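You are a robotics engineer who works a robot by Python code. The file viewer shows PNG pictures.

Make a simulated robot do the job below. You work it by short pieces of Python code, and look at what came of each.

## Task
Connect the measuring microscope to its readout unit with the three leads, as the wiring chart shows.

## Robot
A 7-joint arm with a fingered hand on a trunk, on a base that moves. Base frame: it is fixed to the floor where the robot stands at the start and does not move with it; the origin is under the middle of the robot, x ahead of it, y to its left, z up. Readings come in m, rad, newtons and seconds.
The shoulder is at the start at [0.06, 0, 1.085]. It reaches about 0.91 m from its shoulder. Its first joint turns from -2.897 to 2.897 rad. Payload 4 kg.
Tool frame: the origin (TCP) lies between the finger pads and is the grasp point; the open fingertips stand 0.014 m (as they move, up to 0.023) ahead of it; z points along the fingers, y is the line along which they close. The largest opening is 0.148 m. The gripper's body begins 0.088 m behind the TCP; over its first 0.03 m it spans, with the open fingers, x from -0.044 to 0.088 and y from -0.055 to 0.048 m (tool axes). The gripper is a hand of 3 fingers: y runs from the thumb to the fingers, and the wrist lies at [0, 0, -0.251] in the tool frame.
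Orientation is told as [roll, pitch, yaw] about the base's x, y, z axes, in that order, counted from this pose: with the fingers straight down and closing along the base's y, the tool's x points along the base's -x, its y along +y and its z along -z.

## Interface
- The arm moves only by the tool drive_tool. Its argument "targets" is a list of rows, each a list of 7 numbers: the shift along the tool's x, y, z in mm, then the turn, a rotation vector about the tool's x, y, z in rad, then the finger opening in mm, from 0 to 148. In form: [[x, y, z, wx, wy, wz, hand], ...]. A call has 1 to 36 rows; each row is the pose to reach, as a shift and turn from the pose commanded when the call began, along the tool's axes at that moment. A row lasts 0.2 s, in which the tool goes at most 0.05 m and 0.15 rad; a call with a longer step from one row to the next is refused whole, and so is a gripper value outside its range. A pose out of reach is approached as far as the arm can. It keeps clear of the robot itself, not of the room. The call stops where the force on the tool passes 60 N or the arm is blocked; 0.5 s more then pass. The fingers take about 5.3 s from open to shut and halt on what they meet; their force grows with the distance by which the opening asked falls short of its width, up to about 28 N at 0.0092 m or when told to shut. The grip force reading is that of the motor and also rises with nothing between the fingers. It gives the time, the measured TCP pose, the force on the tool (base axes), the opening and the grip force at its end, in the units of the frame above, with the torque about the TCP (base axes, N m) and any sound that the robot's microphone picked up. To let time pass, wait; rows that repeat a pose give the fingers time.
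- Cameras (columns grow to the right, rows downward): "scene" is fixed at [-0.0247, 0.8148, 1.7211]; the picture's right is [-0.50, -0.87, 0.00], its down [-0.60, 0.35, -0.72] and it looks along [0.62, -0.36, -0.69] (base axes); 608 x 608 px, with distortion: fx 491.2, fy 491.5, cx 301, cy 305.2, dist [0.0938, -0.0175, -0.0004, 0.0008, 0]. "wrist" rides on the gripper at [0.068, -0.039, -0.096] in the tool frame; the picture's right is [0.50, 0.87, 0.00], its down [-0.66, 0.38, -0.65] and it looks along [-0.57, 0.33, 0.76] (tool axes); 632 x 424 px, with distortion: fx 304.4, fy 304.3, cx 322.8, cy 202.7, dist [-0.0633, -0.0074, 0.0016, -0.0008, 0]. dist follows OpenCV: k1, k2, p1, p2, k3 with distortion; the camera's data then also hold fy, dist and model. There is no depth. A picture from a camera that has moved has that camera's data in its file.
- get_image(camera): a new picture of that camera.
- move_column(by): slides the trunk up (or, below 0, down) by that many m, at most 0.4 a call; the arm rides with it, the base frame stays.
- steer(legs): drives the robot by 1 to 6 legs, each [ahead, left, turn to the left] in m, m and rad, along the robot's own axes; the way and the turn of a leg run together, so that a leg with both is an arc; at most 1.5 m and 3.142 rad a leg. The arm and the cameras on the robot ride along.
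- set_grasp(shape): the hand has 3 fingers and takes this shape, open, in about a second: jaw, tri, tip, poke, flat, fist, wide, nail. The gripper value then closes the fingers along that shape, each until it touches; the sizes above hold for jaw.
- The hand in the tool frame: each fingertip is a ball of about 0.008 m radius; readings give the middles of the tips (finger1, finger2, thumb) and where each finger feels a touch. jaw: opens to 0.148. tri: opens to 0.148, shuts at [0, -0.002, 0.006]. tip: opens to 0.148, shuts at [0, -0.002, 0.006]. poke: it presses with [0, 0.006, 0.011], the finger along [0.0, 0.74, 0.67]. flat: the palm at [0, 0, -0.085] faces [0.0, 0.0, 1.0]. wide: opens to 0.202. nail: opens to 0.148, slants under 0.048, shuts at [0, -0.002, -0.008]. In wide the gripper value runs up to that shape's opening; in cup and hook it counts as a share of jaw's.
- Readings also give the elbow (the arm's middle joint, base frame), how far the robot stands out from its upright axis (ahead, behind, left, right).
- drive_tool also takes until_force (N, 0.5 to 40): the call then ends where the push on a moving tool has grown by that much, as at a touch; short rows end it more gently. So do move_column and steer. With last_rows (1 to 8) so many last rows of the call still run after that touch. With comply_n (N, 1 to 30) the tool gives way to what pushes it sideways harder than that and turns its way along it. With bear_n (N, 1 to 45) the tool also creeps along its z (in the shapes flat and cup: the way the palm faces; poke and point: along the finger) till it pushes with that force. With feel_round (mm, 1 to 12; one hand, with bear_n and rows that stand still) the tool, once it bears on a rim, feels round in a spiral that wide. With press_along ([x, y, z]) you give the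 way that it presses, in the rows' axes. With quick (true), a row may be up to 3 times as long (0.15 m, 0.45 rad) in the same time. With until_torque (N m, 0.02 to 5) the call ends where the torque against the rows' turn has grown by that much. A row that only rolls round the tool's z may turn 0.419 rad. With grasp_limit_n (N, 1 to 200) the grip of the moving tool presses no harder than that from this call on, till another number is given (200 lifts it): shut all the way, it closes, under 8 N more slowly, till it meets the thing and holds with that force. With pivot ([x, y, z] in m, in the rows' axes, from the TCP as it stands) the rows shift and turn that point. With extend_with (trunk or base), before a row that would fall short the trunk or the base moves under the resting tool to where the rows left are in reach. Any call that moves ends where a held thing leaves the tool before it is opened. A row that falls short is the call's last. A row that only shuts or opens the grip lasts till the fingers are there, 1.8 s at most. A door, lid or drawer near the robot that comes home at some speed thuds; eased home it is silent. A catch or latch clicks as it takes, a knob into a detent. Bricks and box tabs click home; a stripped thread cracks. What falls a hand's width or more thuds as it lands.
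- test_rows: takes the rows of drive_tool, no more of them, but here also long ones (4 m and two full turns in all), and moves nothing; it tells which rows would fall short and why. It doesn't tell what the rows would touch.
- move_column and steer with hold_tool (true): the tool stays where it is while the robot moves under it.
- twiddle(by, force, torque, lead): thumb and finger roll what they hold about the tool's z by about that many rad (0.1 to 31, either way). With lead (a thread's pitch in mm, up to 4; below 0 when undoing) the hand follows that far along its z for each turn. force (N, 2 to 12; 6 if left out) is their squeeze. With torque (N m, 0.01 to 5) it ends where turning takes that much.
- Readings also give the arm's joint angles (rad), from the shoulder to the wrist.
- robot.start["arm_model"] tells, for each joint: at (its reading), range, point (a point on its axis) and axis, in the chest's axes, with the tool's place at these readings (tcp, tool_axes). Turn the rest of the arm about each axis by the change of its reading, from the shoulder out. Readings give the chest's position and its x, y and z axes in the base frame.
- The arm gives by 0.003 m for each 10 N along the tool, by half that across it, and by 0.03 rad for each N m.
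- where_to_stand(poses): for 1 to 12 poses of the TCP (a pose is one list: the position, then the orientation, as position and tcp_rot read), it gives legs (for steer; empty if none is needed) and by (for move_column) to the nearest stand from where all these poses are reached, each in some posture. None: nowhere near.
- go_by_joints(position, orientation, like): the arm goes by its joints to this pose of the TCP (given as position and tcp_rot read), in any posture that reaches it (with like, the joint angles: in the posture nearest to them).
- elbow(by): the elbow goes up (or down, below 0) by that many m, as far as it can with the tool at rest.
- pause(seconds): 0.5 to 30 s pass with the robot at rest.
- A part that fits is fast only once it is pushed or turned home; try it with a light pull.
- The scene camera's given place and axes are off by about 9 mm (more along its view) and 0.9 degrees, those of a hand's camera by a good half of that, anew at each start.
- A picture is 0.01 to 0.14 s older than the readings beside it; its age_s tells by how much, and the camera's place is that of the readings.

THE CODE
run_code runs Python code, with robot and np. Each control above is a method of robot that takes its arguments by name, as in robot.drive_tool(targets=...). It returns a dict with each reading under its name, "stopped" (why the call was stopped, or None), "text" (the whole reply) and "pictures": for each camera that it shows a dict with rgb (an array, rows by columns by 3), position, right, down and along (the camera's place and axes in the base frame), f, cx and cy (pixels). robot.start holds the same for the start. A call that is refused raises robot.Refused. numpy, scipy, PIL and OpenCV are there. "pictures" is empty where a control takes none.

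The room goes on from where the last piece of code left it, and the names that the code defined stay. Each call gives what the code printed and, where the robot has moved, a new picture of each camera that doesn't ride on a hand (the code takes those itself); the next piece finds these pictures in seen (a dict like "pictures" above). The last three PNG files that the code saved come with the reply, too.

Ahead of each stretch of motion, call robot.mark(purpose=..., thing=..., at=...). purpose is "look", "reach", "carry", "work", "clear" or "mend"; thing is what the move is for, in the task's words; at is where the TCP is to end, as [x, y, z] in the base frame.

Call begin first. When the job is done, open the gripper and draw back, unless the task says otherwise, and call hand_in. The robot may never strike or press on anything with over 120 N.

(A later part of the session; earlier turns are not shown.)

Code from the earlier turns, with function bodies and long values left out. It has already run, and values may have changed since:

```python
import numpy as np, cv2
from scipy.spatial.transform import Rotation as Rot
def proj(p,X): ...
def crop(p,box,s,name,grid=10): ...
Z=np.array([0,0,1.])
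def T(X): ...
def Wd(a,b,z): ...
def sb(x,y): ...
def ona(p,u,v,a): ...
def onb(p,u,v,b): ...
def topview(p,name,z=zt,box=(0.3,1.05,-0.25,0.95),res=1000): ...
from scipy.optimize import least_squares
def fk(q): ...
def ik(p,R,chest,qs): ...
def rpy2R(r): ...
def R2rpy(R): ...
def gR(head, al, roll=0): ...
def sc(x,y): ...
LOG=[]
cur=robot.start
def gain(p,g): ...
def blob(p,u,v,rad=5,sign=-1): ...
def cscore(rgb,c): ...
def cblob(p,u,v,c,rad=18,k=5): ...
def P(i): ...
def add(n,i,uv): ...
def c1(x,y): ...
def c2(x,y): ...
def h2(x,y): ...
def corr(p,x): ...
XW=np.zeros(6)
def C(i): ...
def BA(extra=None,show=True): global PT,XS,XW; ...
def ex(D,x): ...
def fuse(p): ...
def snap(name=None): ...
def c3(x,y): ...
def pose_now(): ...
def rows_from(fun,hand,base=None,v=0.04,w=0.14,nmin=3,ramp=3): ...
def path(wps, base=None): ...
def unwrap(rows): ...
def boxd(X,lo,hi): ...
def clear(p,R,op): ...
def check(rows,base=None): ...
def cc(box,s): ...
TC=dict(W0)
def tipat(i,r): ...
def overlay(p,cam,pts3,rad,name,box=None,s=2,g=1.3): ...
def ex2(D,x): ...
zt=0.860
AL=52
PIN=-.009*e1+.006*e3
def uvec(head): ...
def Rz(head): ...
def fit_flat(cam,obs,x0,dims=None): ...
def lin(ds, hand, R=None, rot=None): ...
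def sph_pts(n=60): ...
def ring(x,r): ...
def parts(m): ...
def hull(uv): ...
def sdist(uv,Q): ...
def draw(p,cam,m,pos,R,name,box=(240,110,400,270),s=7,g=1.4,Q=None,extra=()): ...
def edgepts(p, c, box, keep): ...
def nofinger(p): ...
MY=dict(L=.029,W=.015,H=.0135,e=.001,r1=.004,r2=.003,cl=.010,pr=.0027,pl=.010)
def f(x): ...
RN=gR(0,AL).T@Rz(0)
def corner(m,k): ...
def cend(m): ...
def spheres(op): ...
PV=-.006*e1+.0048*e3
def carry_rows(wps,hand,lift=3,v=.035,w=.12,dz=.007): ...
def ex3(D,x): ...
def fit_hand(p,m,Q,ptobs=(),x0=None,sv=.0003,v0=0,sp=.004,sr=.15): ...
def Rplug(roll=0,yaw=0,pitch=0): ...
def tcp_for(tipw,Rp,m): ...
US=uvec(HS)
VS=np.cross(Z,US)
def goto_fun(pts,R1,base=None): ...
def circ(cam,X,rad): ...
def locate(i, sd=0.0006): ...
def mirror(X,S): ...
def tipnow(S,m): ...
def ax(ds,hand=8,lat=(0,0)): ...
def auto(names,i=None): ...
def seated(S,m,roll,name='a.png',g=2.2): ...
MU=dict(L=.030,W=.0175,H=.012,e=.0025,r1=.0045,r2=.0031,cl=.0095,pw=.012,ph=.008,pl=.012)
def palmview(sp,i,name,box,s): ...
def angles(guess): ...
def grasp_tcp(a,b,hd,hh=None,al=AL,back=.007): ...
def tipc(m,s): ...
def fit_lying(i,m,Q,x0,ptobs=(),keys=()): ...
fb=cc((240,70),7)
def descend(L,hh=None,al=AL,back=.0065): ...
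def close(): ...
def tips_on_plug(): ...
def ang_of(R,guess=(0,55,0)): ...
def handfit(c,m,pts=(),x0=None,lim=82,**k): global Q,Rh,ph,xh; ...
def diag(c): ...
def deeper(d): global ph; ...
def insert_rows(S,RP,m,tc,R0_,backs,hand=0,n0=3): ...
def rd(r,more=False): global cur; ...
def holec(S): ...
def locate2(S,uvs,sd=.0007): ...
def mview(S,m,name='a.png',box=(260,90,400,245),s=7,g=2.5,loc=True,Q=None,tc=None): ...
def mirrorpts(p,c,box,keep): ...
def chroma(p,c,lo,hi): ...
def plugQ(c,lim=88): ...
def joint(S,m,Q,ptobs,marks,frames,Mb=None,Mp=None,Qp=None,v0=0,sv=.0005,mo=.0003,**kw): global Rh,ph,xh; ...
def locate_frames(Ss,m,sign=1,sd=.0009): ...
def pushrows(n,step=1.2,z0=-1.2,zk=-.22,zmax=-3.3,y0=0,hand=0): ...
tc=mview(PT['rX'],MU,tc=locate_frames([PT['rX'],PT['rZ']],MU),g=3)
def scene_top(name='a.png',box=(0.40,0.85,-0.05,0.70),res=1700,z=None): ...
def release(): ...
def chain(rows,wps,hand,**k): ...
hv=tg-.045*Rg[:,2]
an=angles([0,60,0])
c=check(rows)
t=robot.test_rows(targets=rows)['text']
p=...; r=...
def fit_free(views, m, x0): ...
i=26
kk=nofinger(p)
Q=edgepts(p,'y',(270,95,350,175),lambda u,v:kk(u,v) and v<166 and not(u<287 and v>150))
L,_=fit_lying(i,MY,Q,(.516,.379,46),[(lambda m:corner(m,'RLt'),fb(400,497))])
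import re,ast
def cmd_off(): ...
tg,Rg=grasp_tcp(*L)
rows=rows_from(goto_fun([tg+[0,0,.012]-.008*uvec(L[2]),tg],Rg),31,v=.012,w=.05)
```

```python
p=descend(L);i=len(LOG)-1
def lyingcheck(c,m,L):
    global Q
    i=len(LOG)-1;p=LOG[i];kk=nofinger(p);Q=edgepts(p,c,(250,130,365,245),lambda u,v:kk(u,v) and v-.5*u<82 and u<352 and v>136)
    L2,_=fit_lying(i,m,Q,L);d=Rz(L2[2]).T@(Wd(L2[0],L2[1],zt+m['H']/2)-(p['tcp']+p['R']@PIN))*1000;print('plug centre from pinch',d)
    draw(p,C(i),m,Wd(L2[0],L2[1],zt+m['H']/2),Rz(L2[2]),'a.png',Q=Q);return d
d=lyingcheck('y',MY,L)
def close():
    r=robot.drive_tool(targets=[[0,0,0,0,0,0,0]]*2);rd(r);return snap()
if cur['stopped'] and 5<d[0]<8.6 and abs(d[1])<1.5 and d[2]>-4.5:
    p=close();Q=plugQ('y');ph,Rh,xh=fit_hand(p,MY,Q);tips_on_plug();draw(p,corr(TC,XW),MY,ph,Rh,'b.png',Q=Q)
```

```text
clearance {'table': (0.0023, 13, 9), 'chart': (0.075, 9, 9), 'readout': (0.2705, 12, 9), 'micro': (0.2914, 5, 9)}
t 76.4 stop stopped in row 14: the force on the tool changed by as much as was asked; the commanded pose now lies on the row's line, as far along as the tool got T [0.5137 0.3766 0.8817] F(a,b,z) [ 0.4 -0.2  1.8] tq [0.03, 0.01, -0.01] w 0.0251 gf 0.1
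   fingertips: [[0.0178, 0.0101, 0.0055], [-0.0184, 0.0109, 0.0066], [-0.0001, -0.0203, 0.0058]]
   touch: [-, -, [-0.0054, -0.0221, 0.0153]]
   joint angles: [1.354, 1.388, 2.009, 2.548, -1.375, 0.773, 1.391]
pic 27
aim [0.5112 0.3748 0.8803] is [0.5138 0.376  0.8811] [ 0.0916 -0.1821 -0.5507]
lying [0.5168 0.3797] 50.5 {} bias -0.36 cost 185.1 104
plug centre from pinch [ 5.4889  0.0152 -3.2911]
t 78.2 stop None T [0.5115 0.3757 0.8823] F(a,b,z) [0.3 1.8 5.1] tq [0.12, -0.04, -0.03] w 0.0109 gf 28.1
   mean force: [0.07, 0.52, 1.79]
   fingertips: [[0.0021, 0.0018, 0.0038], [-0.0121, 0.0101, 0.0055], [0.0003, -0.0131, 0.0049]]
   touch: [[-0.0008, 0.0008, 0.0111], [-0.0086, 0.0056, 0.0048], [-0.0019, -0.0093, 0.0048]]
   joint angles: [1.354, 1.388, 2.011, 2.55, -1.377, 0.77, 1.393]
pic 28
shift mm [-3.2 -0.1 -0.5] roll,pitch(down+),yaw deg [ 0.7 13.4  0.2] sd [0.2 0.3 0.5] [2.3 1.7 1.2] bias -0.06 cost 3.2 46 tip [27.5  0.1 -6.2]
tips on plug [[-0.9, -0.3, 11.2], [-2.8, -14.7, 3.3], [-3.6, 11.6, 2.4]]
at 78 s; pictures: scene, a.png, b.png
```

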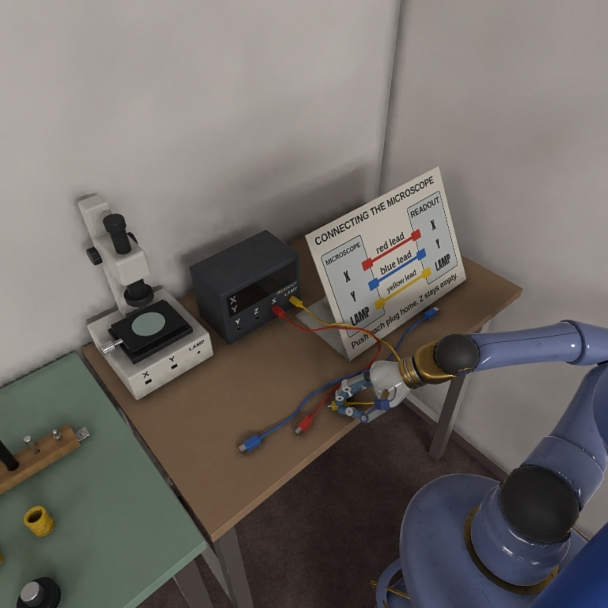

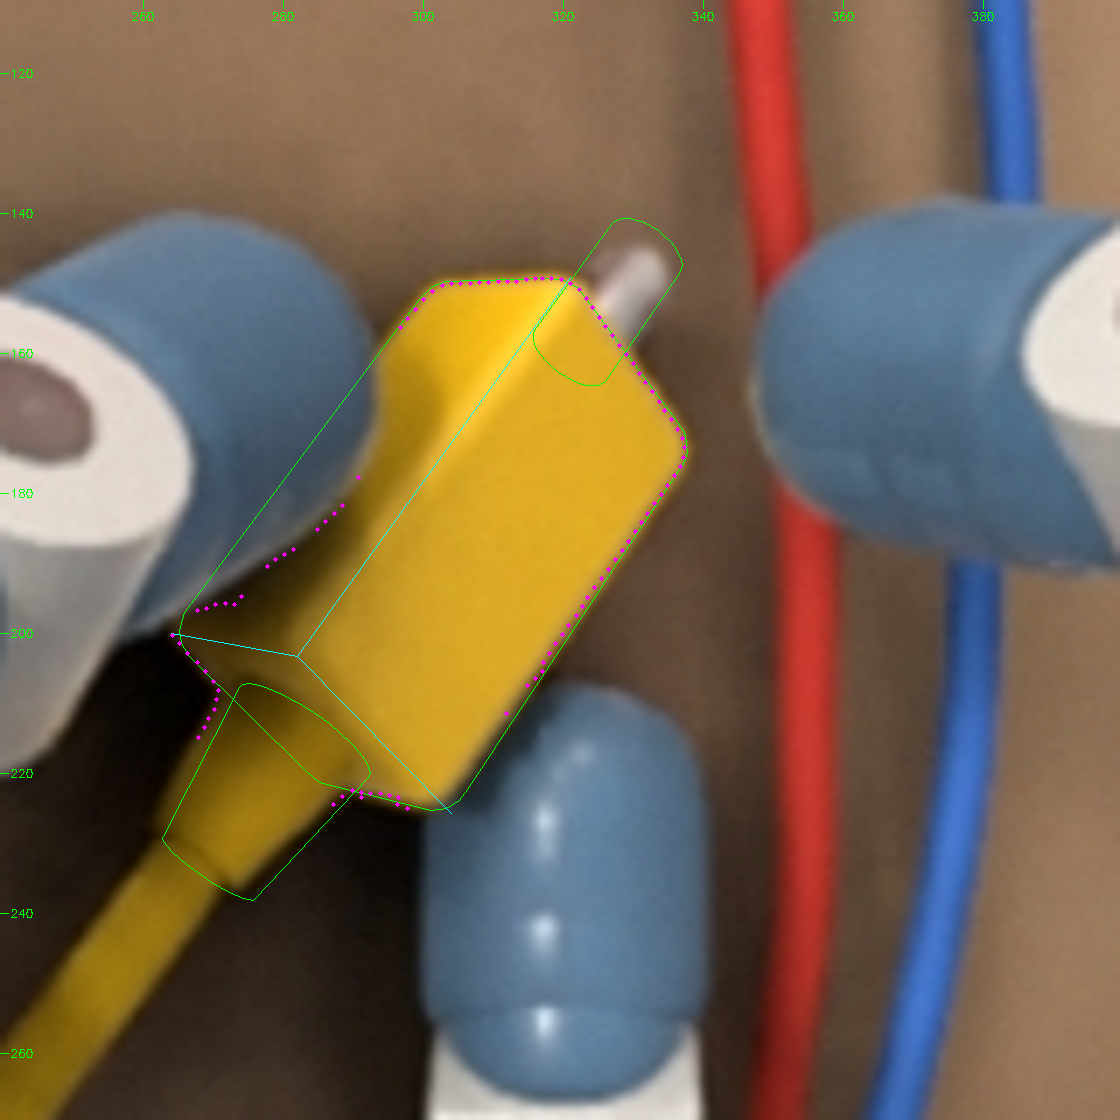

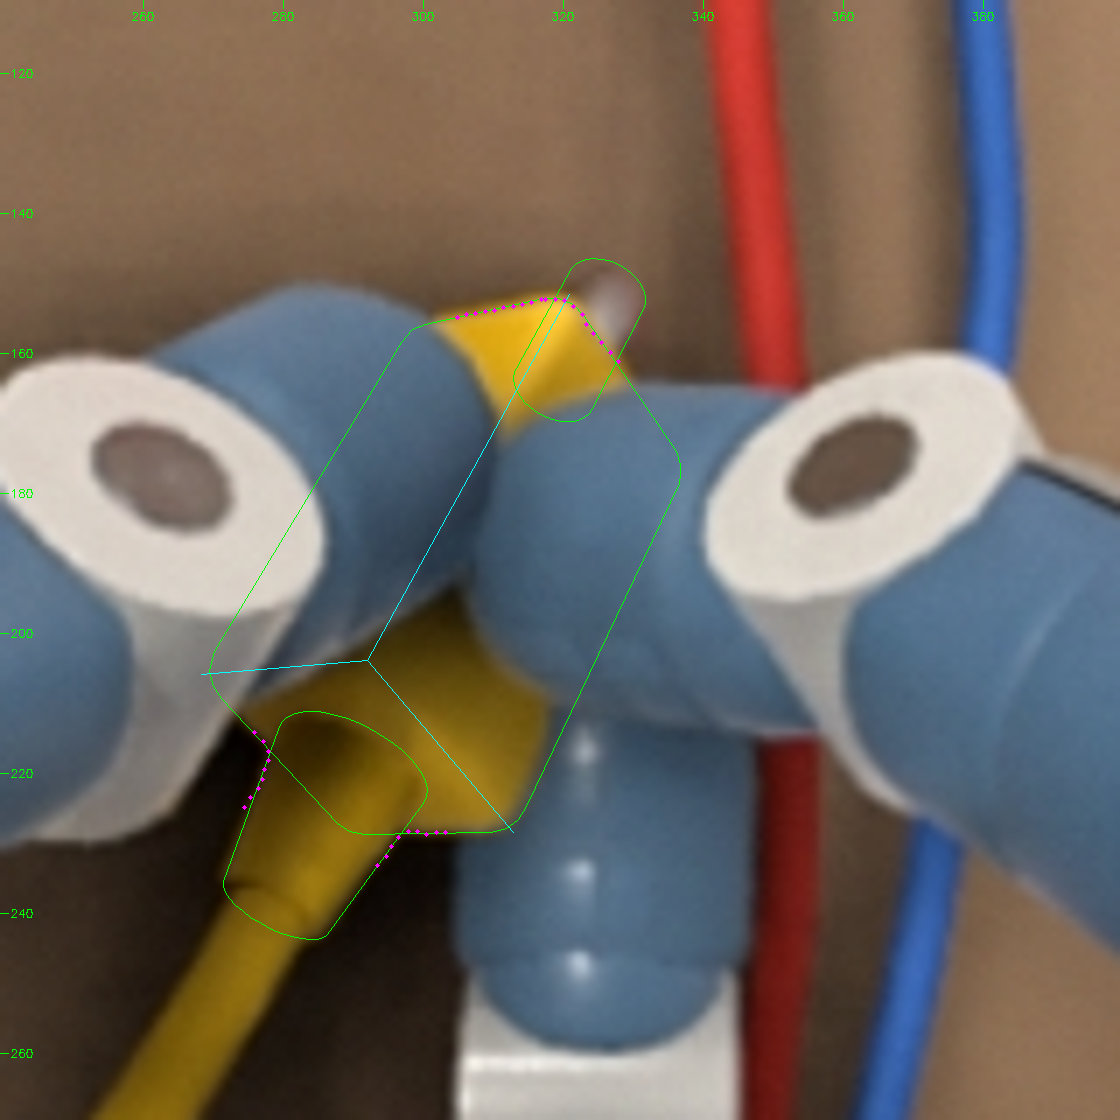

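```python
BA(ex3,show=False)
for n in('mX','mY','mL','rY'): print(n,T(PT[n]))
def repitch(deg):
    global ph,Rh
    Rr=Rot.from_rotvec(RN[:,1]*np.radians(deg)).as_matrix();ph=PV+Rr@(ph-PV);Rh=Rr@Rh
repitch(4)
RP=Rplug(0,0,0);p1,R1=tcp_for(PT['mL']-.008*US,RP,MY);a1=ang_of(R1);print(T(p1),a1)
an=angles([48,52,0])
rows=carry_rows([[0,0,0,*an],[.54,.39,.945,44,54,0],[.63,.455,.96,20,62,0],[.73,.52,.922,*a1],[*T(p1),*a1]],0)
print(len(rows));c=check(rows[3:]);t=robot.test_rows(targets=rows)['text'];print(t)
if c>.004 and t.startswith('every'):
    robot.mark(purpose='carry',thing='yellow lead plug to microscope LAMP socket',at=list(p1))
    r=robot.drive_tool(targets=rows);rd(r);p=snap();print('elbow',T(np.array(r['elbow'])))
    crop(gain(p,1.),(0,0,632,424),2,'c.png',50)
    Q=plugQ('y');ph,Rh,xh=fit_hand(p,MY,Q,x0=xh);tips_on_plug();tc=mview(PT['mL'],MY,loc=False,Q=Q,g=1.1,box=(260,90,400,255))
    crop(gain(p,1.1),(260,90,400,255),7,'b.png',10)
```

```text
XW [-0.0018 -0.0065  0.0004  0.002  -0.0022  0.0075] sd [0.0012 0.001  0.0013 0.0003 0.0005 0.0005]
XS [-0.0024 -0.0088  0.0125  0.0034  0.0073 -0.0058] cost 23.361534793498812 285
mX [0.8074 0.6493 0.8975]
mY [0.807  0.5891 0.8975]
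mL [0.8065 0.529  0.8975]
rY [0.8059 0.4216 0.8978]
[0.7681 0.5295 0.9077] [np.float64(-0.7216428330303729), np.float64(69.35946256564023), np.float64(0.633523576102562)]
16
clearance {'table': (0.0279, 18, 12), 'chart': (0.0891, 9, 0), 'readout': (0.0663, 12, 12), 'micro': (0.0276, 20, 12)}
every row is in reach
fingertips at the last pose, as now bent (base frame): [[0.663, 0.66, 0.906], [0.664, 0.646, 0.898], [0.659, 0.671, 0.896]]
t 79.2 stop stopped in row 4: the held thing left the tool; the commanded pose is now the measured one T [0.5136 0.3755 0.903 ] F(a,b,z) [-0.6  0.6  0.1] tq [-0.02, 0.01, -0.03] w 0.0 gf 8.3
   fingertips: [[-0.0113, -0.0047, -0.0039], [-0.0037, 0.0067, 0.0058], [-0.0004, -0.0078, 0.0075]]
   joint angles: [1.346, 1.365, 2.075, 2.512, -1.297, 0.805, 1.372]
pic 29
elbow [ 0.1992 -0.038   1.0025]
shift mm [-3.1  0.1 -0.2] roll,pitch(down+),yaw deg [ 0.7 13.8  0.6] sd [3.8 0.7 3.1] [8.6 7.4 7.6] bias -0.01 cost 0.0 9 tip [27.6  0.3 -6.1]
tips on plug [[-14.2, -1.5, 0.5], [-0.4, -7.6, 7.8], [-0.4, 6.5, 3.0]]
tip-hole [-273.8 -135.5  -11.4] roll,pitch,yaw [-5.3 13.2 48.8]
at 80 s; pictures: scene, c.png, a.png, b.png
```

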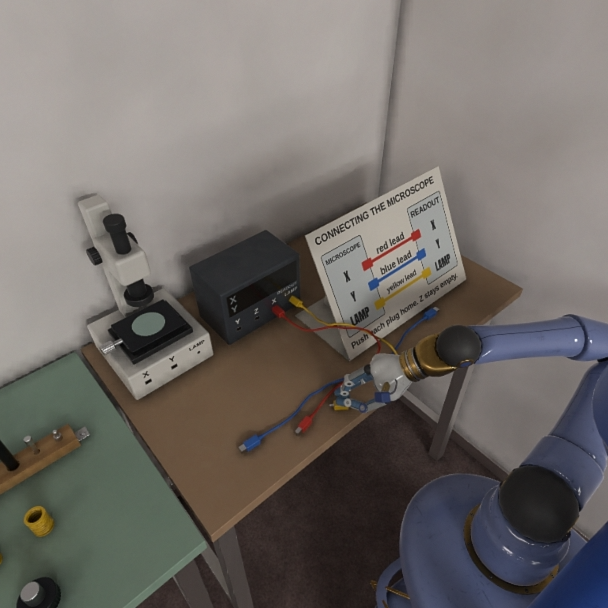

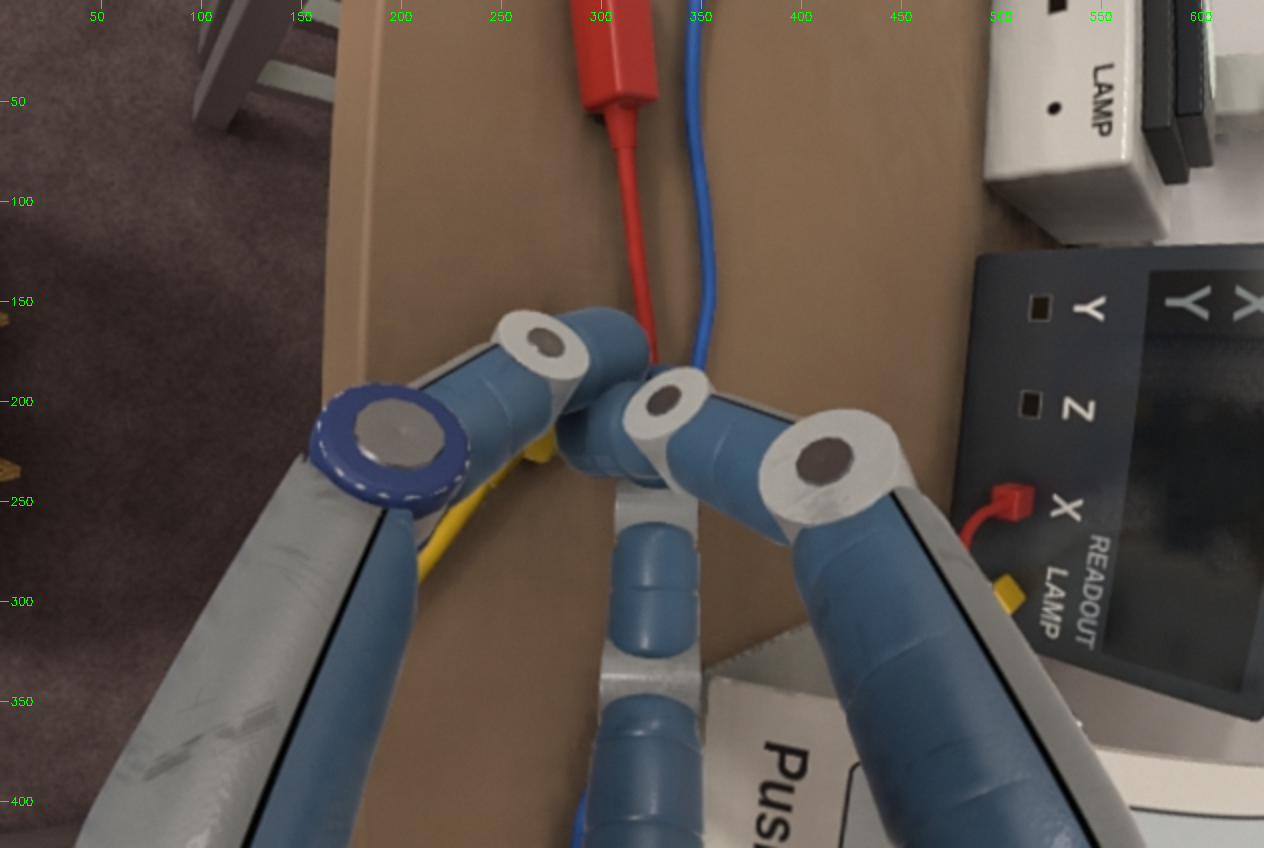

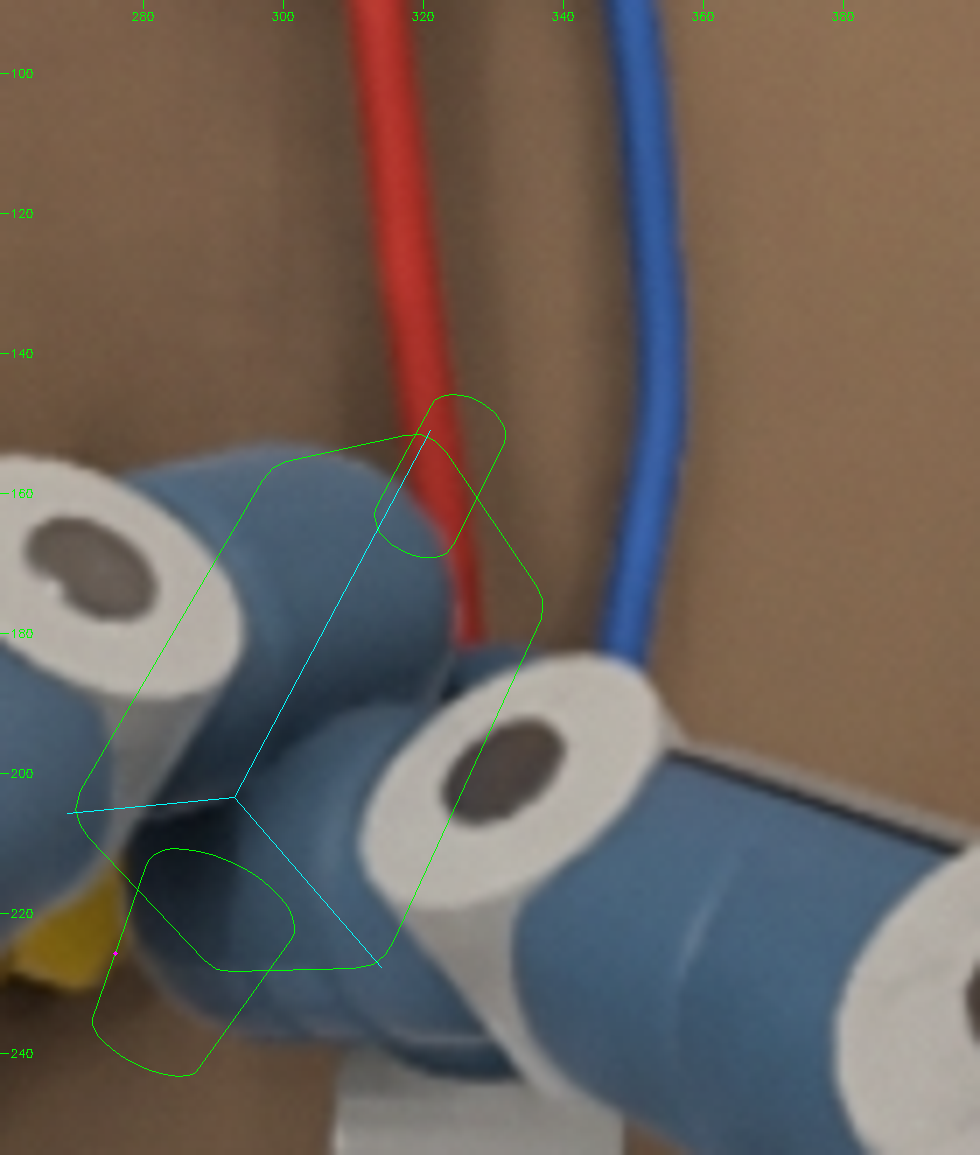

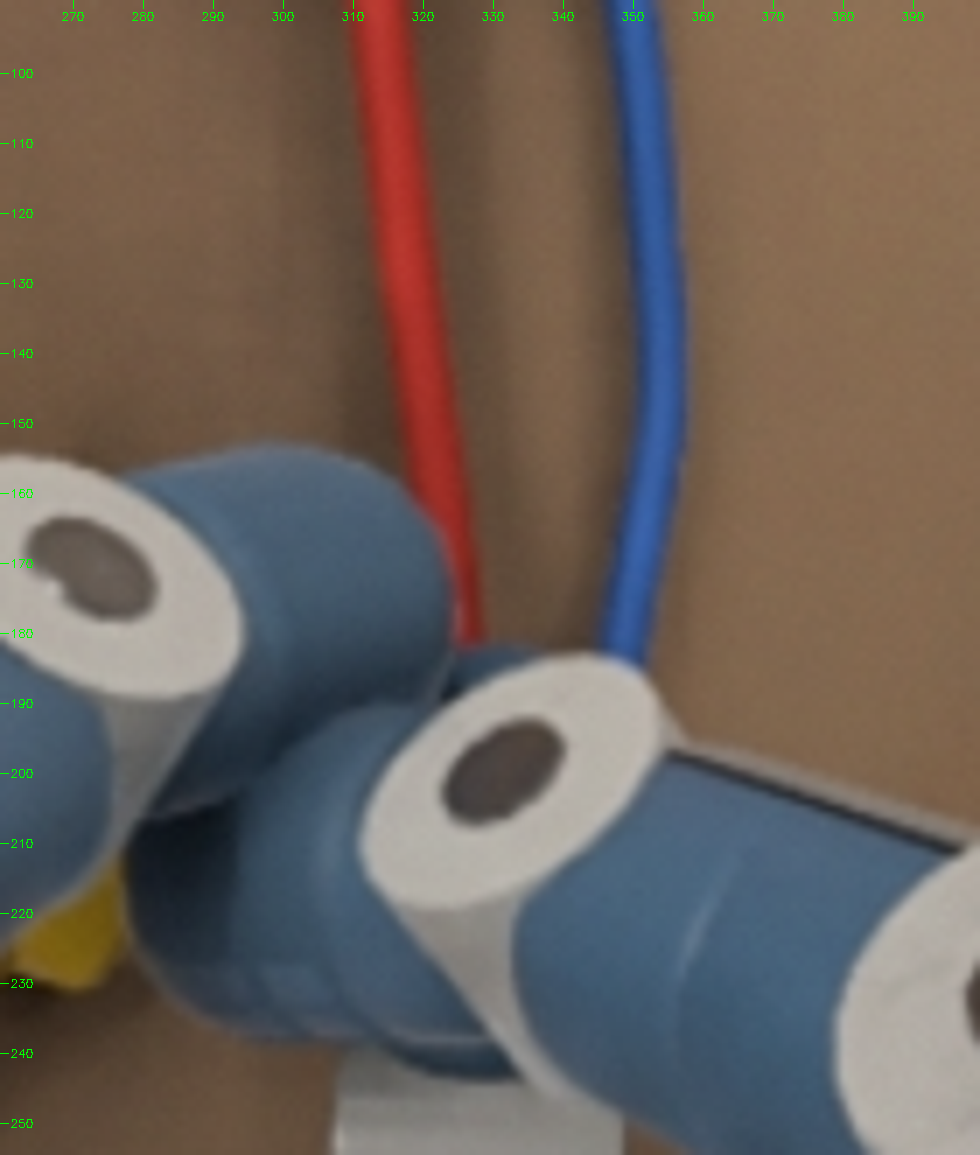

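```python
robot.mark(purpose='mend',thing='yellow plug that slipped from the grip',at=list(hv))
p0,R0_=pose_now()
rows=rows_from(goto_fun([p0-.028*uvec(48)+[0,0,.001]],R0_),lambda s:8+25*min(1,s*1.3),v=.007,w=.05,ramp=2)
r=robot.drive_tool(targets=rows);rd(r);p=snap()
crop(gain(p,1.3),(0,0,632,424),2,'a.png',50)
crop(gain(p,1.4),(230,90,390,250),7,'b.png',10)
```

```text
t 81.2 stop None T [0.4948 0.3536 0.9045] F(a,b,z) [-0.1  0.4 -0.7] tq [0.01, 0.0, -0.01] w 0.0319 gf 0.0
   fingertips: [[0.0212, 0.0117, 0.0061], [-0.0214, 0.0113, 0.0061], [-0.0002, -0.024, 0.0062]]
   joint angles: [1.438, 1.428, 2.122, 2.543, -1.216, 0.853, 1.281]
pic 30
at 81 s; pictures: scene, a.png, b.png
```

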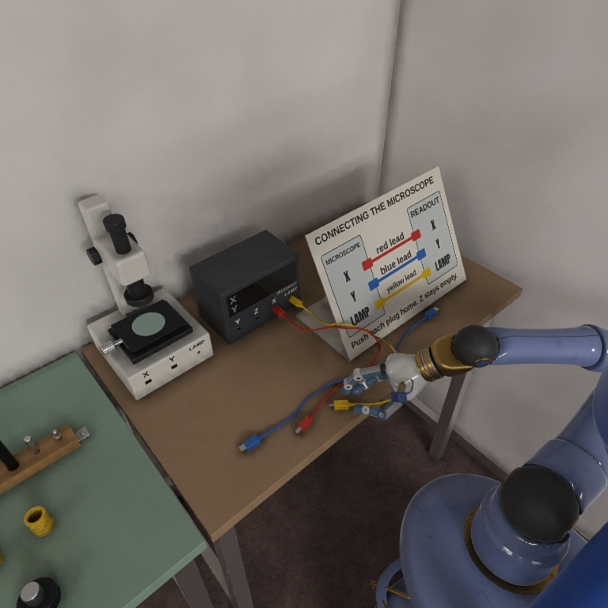

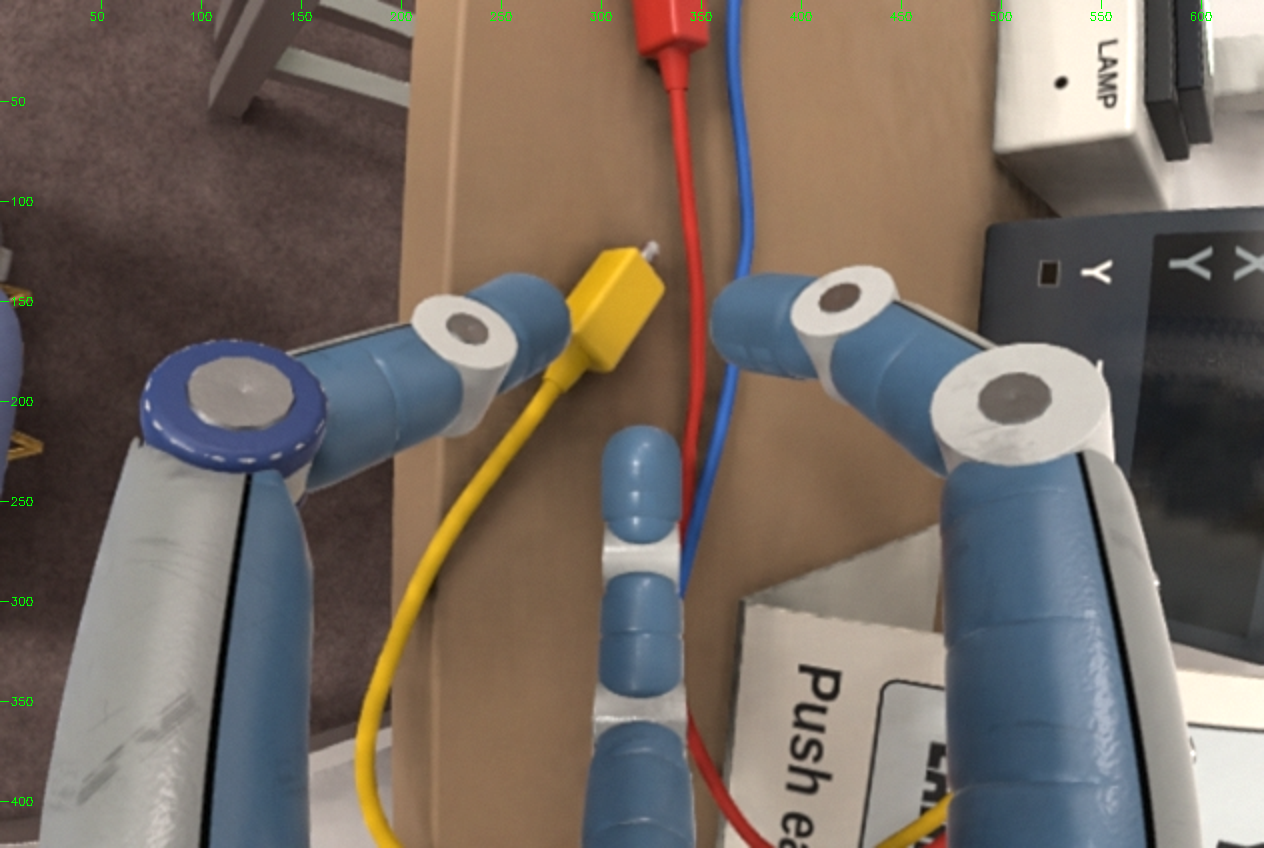

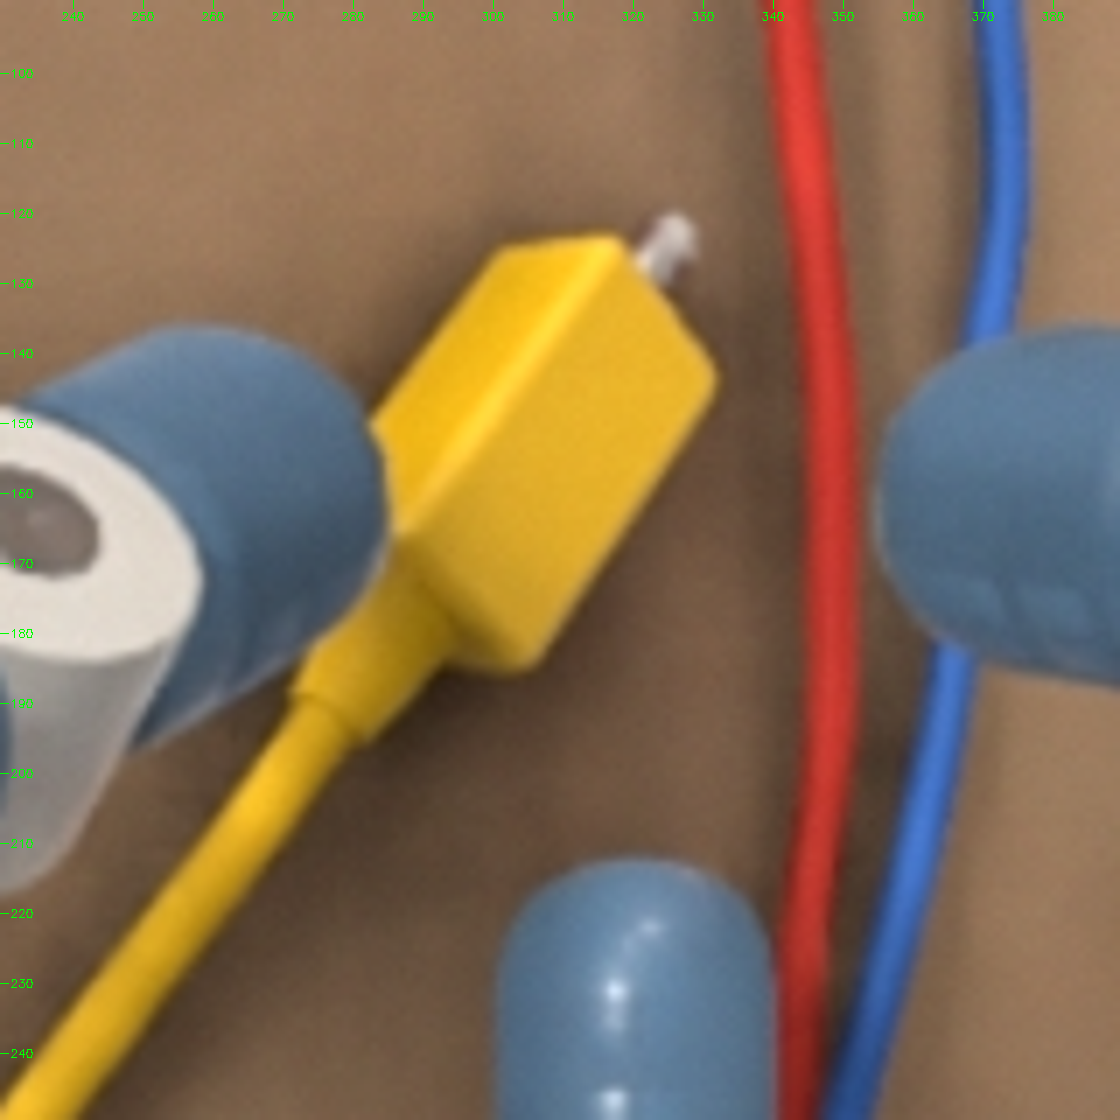

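```python
fc=cc((230,90),7);i=len(LOG)-1
kk=nofinger(p);Q=edgepts(p,'y',(265,110,345,200),lambda u,v:kk(u,v) and v<190 and not(u<288 and v>147) and not(u>320 and v<126))
L,_=fit_lying(i,MY,Q,(.515,.375,50),[(cend,fc(328,716))])
def descend(L,hh=None,al=AL,back=.0072):
    tg,Rg=grasp_tcp(*L,hh=hh,al=al,back=back);p0,R0_=pose_now()
    rows=rows_from(goto_fun([tg+[0,0,.014]-.008*uvec(L[2]),tg+[0,0,.003]],Rg),31,v=.005,w=.03,ramp=1);check(rows)
    for z in np.arange(.002,-.0041,-.0007): rows.append([*(float(x) for x in R0_.T@(tg+[0,0,z]-p0)*1000),*rows[-1][3:6],27.])
    r=robot.drive_tool(targets=rows,until_force=2.5);rd(r);p=snap();print('aim',T(tg),'is',T(p['tcp']),Rot.from_matrix(p['R']@Rg.T).as_rotvec(degrees=True));return p
def lyingcheck(c,m,L):
    global Q
    i=len(LOG)-1;p=LOG[i];kk=nofinger(p);Q=edgepts(p,c,(250,130,365,245),lambda u,v:kk(u,v) and v-.5*u<82 and u<346 and v>136 and not(u<298 and v<204))
    L2,_=fit_lying(i,m,Q,L);d=Rz(L2[2]).T@(Wd(L2[0],L2[1],zt+m['H']/2)-(p['tcp']+p['R']@PIN))*1000;print('plug centre from pinch',d)
    draw(p,C(i),m,Wd(L2[0],L2[1],zt+m['H']/2),Rz(L2[2]),'a.png',Q=Q);return d
robot.mark(purpose='mend',thing='grip the yellow plug again',at=list(grasp_tcp(*L)[0]))
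p=descend(L);d=lyingcheck('y',MY,L)
if cur['stopped'] and 5.5<d[0]<9 and abs(d[1])<1.5 and d[2]>-4.5:
    r=robot.drive_tool(targets=lin([(0,0,-.5),(0,0,-.9),(0,0,-1.1),(0,0,-1.2)],[23,20,17,14]));rd(r);p=snap()
    Q=plugQ('y');ph,Rh,xh=fit_hand(p,MY,Q);tips_on_plug();draw(p,corr(TC,XW),MY,ph,Rh,'b.png',Q=Q)
```

```text
lying [0.5166 0.3727] 52.0 {} bias 0.07 cost 7.1 91
clearance {'table': (0.0023, 13, 6), 'chart': (0.0674, 9, 6), 'readout': (0.2674, 12, 6), 'micro': (0.293, 5, 6)}
t 84.0 stop stopped in row 12: the force on the tool changed by as much as was asked; the commanded pose now lies on the row's line, as far along as the tool got T [0.5132 0.369  0.8797] F(a,b,z) [1.2 0.6 2.9] tq [0.03, -0.01, -0.02] w 0.0266 gf 0.2
   fingertips: [[0.0179, 0.0106, 0.0066], [-0.0181, 0.0106, 0.0053], [-0.0001, -0.0204, 0.0049]]
   touch: [-, -, [-0.0048, -0.0221, 0.0137]]
   joint angles: [1.353, 1.454, 2.009, 2.51, -1.292, 0.824, 1.23]
pic 31
aim [0.5127 0.3676 0.8803] is [0.5126 0.369  0.88  ] [ 0.1469 -0.1202 -0.2748]
lying [0.5154 0.3738] 52.4 {} bias -0.09 cost 7.0 86
plug centre from pinch [ 6.2959  0.687  -2.2557]
t 85.6 stop None T [0.5124 0.3698 0.8789] F(a,b,z) [0.3 0.3 1.4] tq [0.03, 0.01, 0.0] w 0.0211 gf 15.6
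   fingertips: [[0.0042, 0.0028, 0.0004], [-0.0115, 0.009, 0.0037], [0.0007, -0.0154, 0.0045]]
   touch: [[-0.0006, 0.0055, 0.0084], [-0.0088, 0.004, 0.0042], [-0.002, -0.0115, 0.0041]]
   joint angles: [1.353, 1.454, 2.0, 2.513, -1.299, 0.819, 1.232]
pic 32
shift mm [0.  0.5 0. ] roll,pitch(down+),yaw deg [-5.8 -0.2  3.8] sd [0.3 0.3 0.5] [1.3 1.6 0.9] bias 0.04 cost 1.8 60 tip [31.4  2.1  0. ]
tips on plug [[-2.8, -2.0, 14.3], [-7.6, -13.9, 2.8], [-6.1, 13.4, 3.8]]
at 86 s; pictures: scene, a.png, b.png
```

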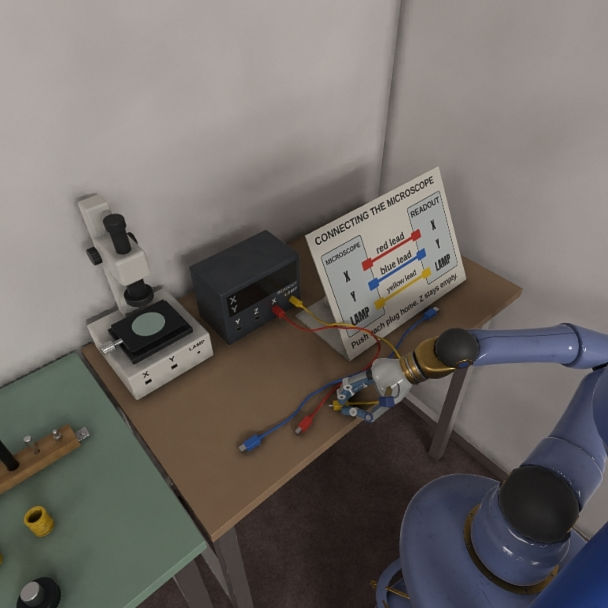

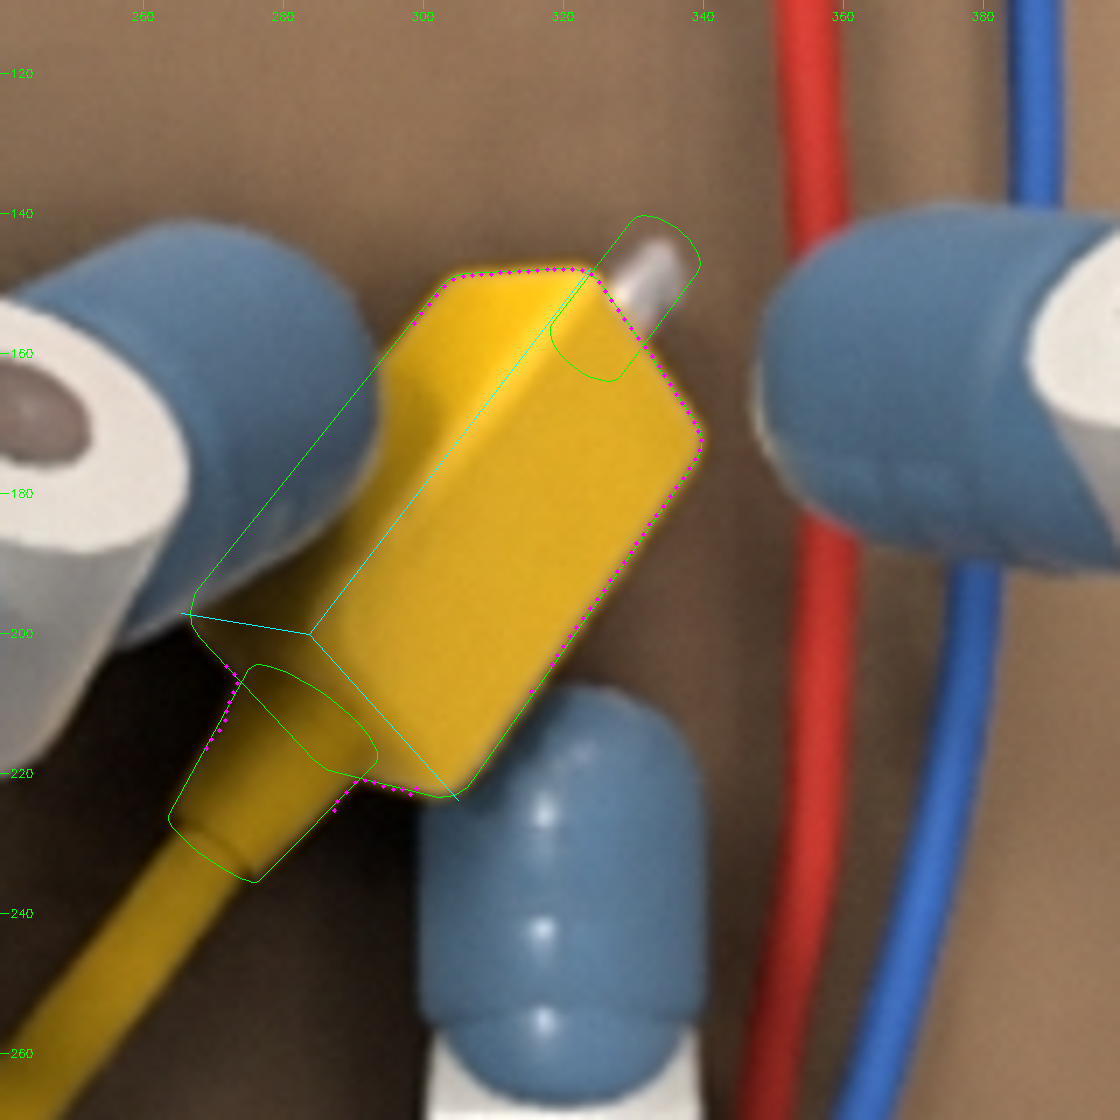

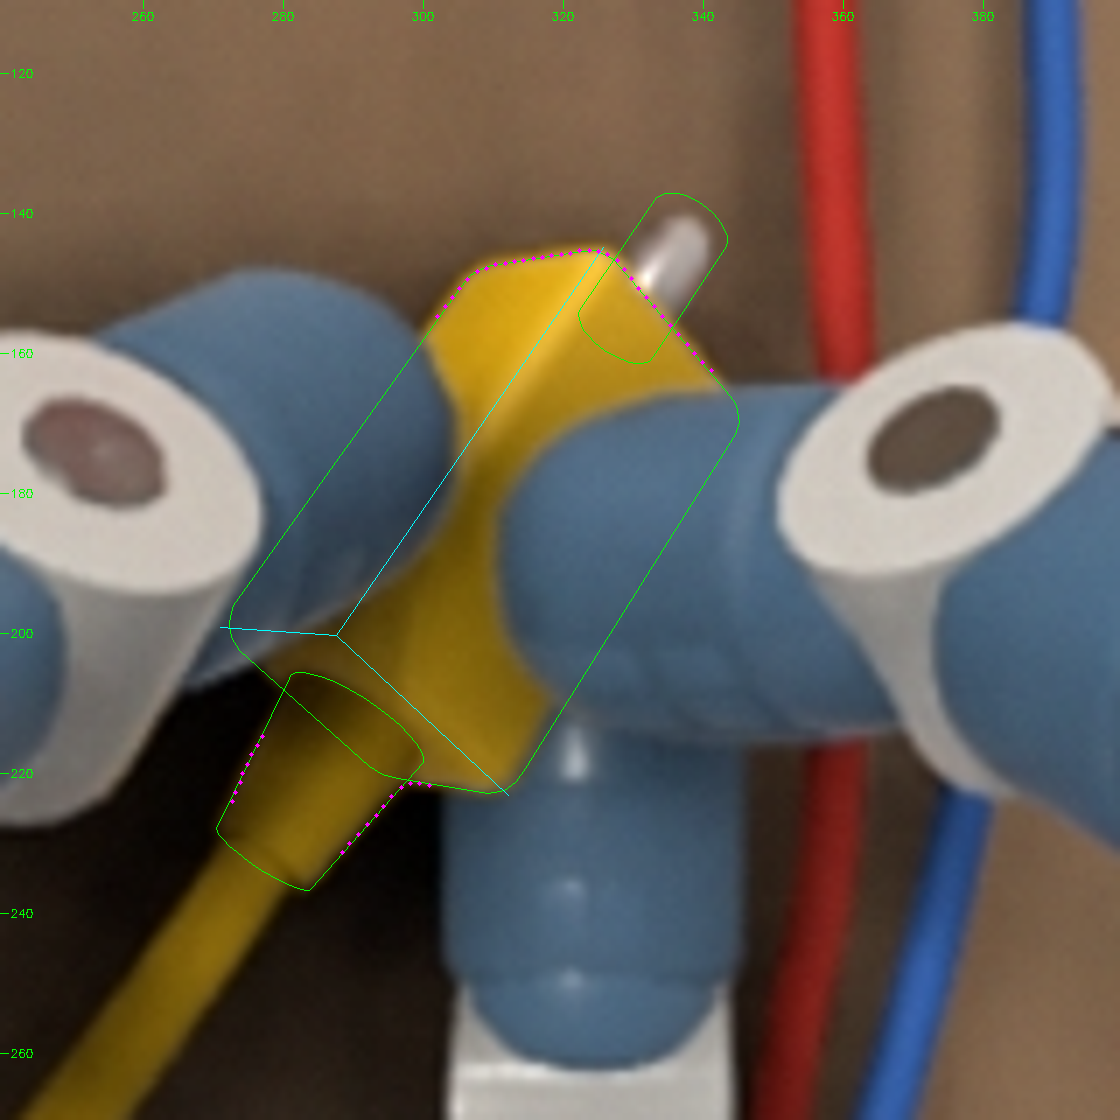

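```python
HG=11
repitch(5)
RP=Rplug(4,0,0);p1,R1=tcp_for(PT['mL']-.007*US,RP,MY);a1=ang_of(R1);print(T(p1),a1)
an=angles([48,52,0])
rows=carry_rows([[0,0,0,*an],[.54,.39,.945,46,53,0],[.63,.455,.96,20,55,0],[.73,.52,.922,*a1],[*T(p1),*a1]],HG)
print(len(rows));c=check(rows[3:]);t=robot.test_rows(targets=rows)['text'];print(t)
if c>.004 and t.startswith('every'):
    robot.mark(purpose='carry',thing='yellow lead plug to microscope LAMP socket',at=list(p1))
    r=robot.drive_tool(targets=rows);rd(r);p=snap();print('elbow',T(np.array(r['elbow'])))
    crop(gain(p,1.),(0,0,632,424),2,'c.png',50)
    Q=plugQ('y');ph,Rh,xh=fit_hand(p,MY,Q,x0=xh);tips_on_plug();tc=mview(PT['mL'],MY,loc=False,Q=Q,g=1.2,box=(260,90,400,255))
    crop(gain(p,1.2),(260,90,400,255),7,'b.png',10)
```

```text
[0.7682 0.5289 0.9082] [np.float64(-4.284853164590761), np.float64(56.87977154279706), np.float64(-1.7824126871099364)]
16
clearance {'table': (0.0305, 12, 12), 'chart': (0.0832, 9, 0), 'readout': (0.0682, 12, 12), 'micro': (0.0256, 5, 12)}
every row is in reach
fingertips at the last pose, as now bent (base frame): [[0.661, 0.659, 0.912], [0.661, 0.646, 0.901], [0.656, 0.672, 0.899]]
t 89.3 stop None T [0.7671 0.5304 0.9078] F(a,b,z) [ 0.5 -0.4 -0.7] tq [0.02, -0.03, 0.03] w 0.0208 gf 19.4
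   fingertips: [[0.0011, 0.0017, -0.0016], [-0.0121, 0.0066, 0.0041], [0.0007, -0.0154, 0.0045]]
   touch: [[-0.0024, 0.0005, 0.0056], [-0.0098, 0.0029, 0.0029], [-0.0027, -0.0112, 0.004]]
   joint angles: [0.047, 0.827, 1.197, 1.686, -1.902, 1.094, 2.78]
pic 33
elbow [0.4116 0.2632 1.1309]
shift mm [-0.7  0.5 -2. ] roll,pitch(down+),yaw deg [-0.4  4.3  2.3] sd [0.4 0.4 0.7] [1.4 1.6 1. ] bias -0.38 cost 6.3 60 tip [30.6  1.5 -3.8]
tips on plug [[-6.8, -1.3, 14.7], [-7.5, -12.0, 4.0], [-6.1, 13.4, 4.0]]
tip-hole [-7.9  0.9 -2.5] roll,pitch,yaw [ 1.3 -0.5 -1. ]
at 90 s; pictures: scene, c.png, a.png, b.png
```

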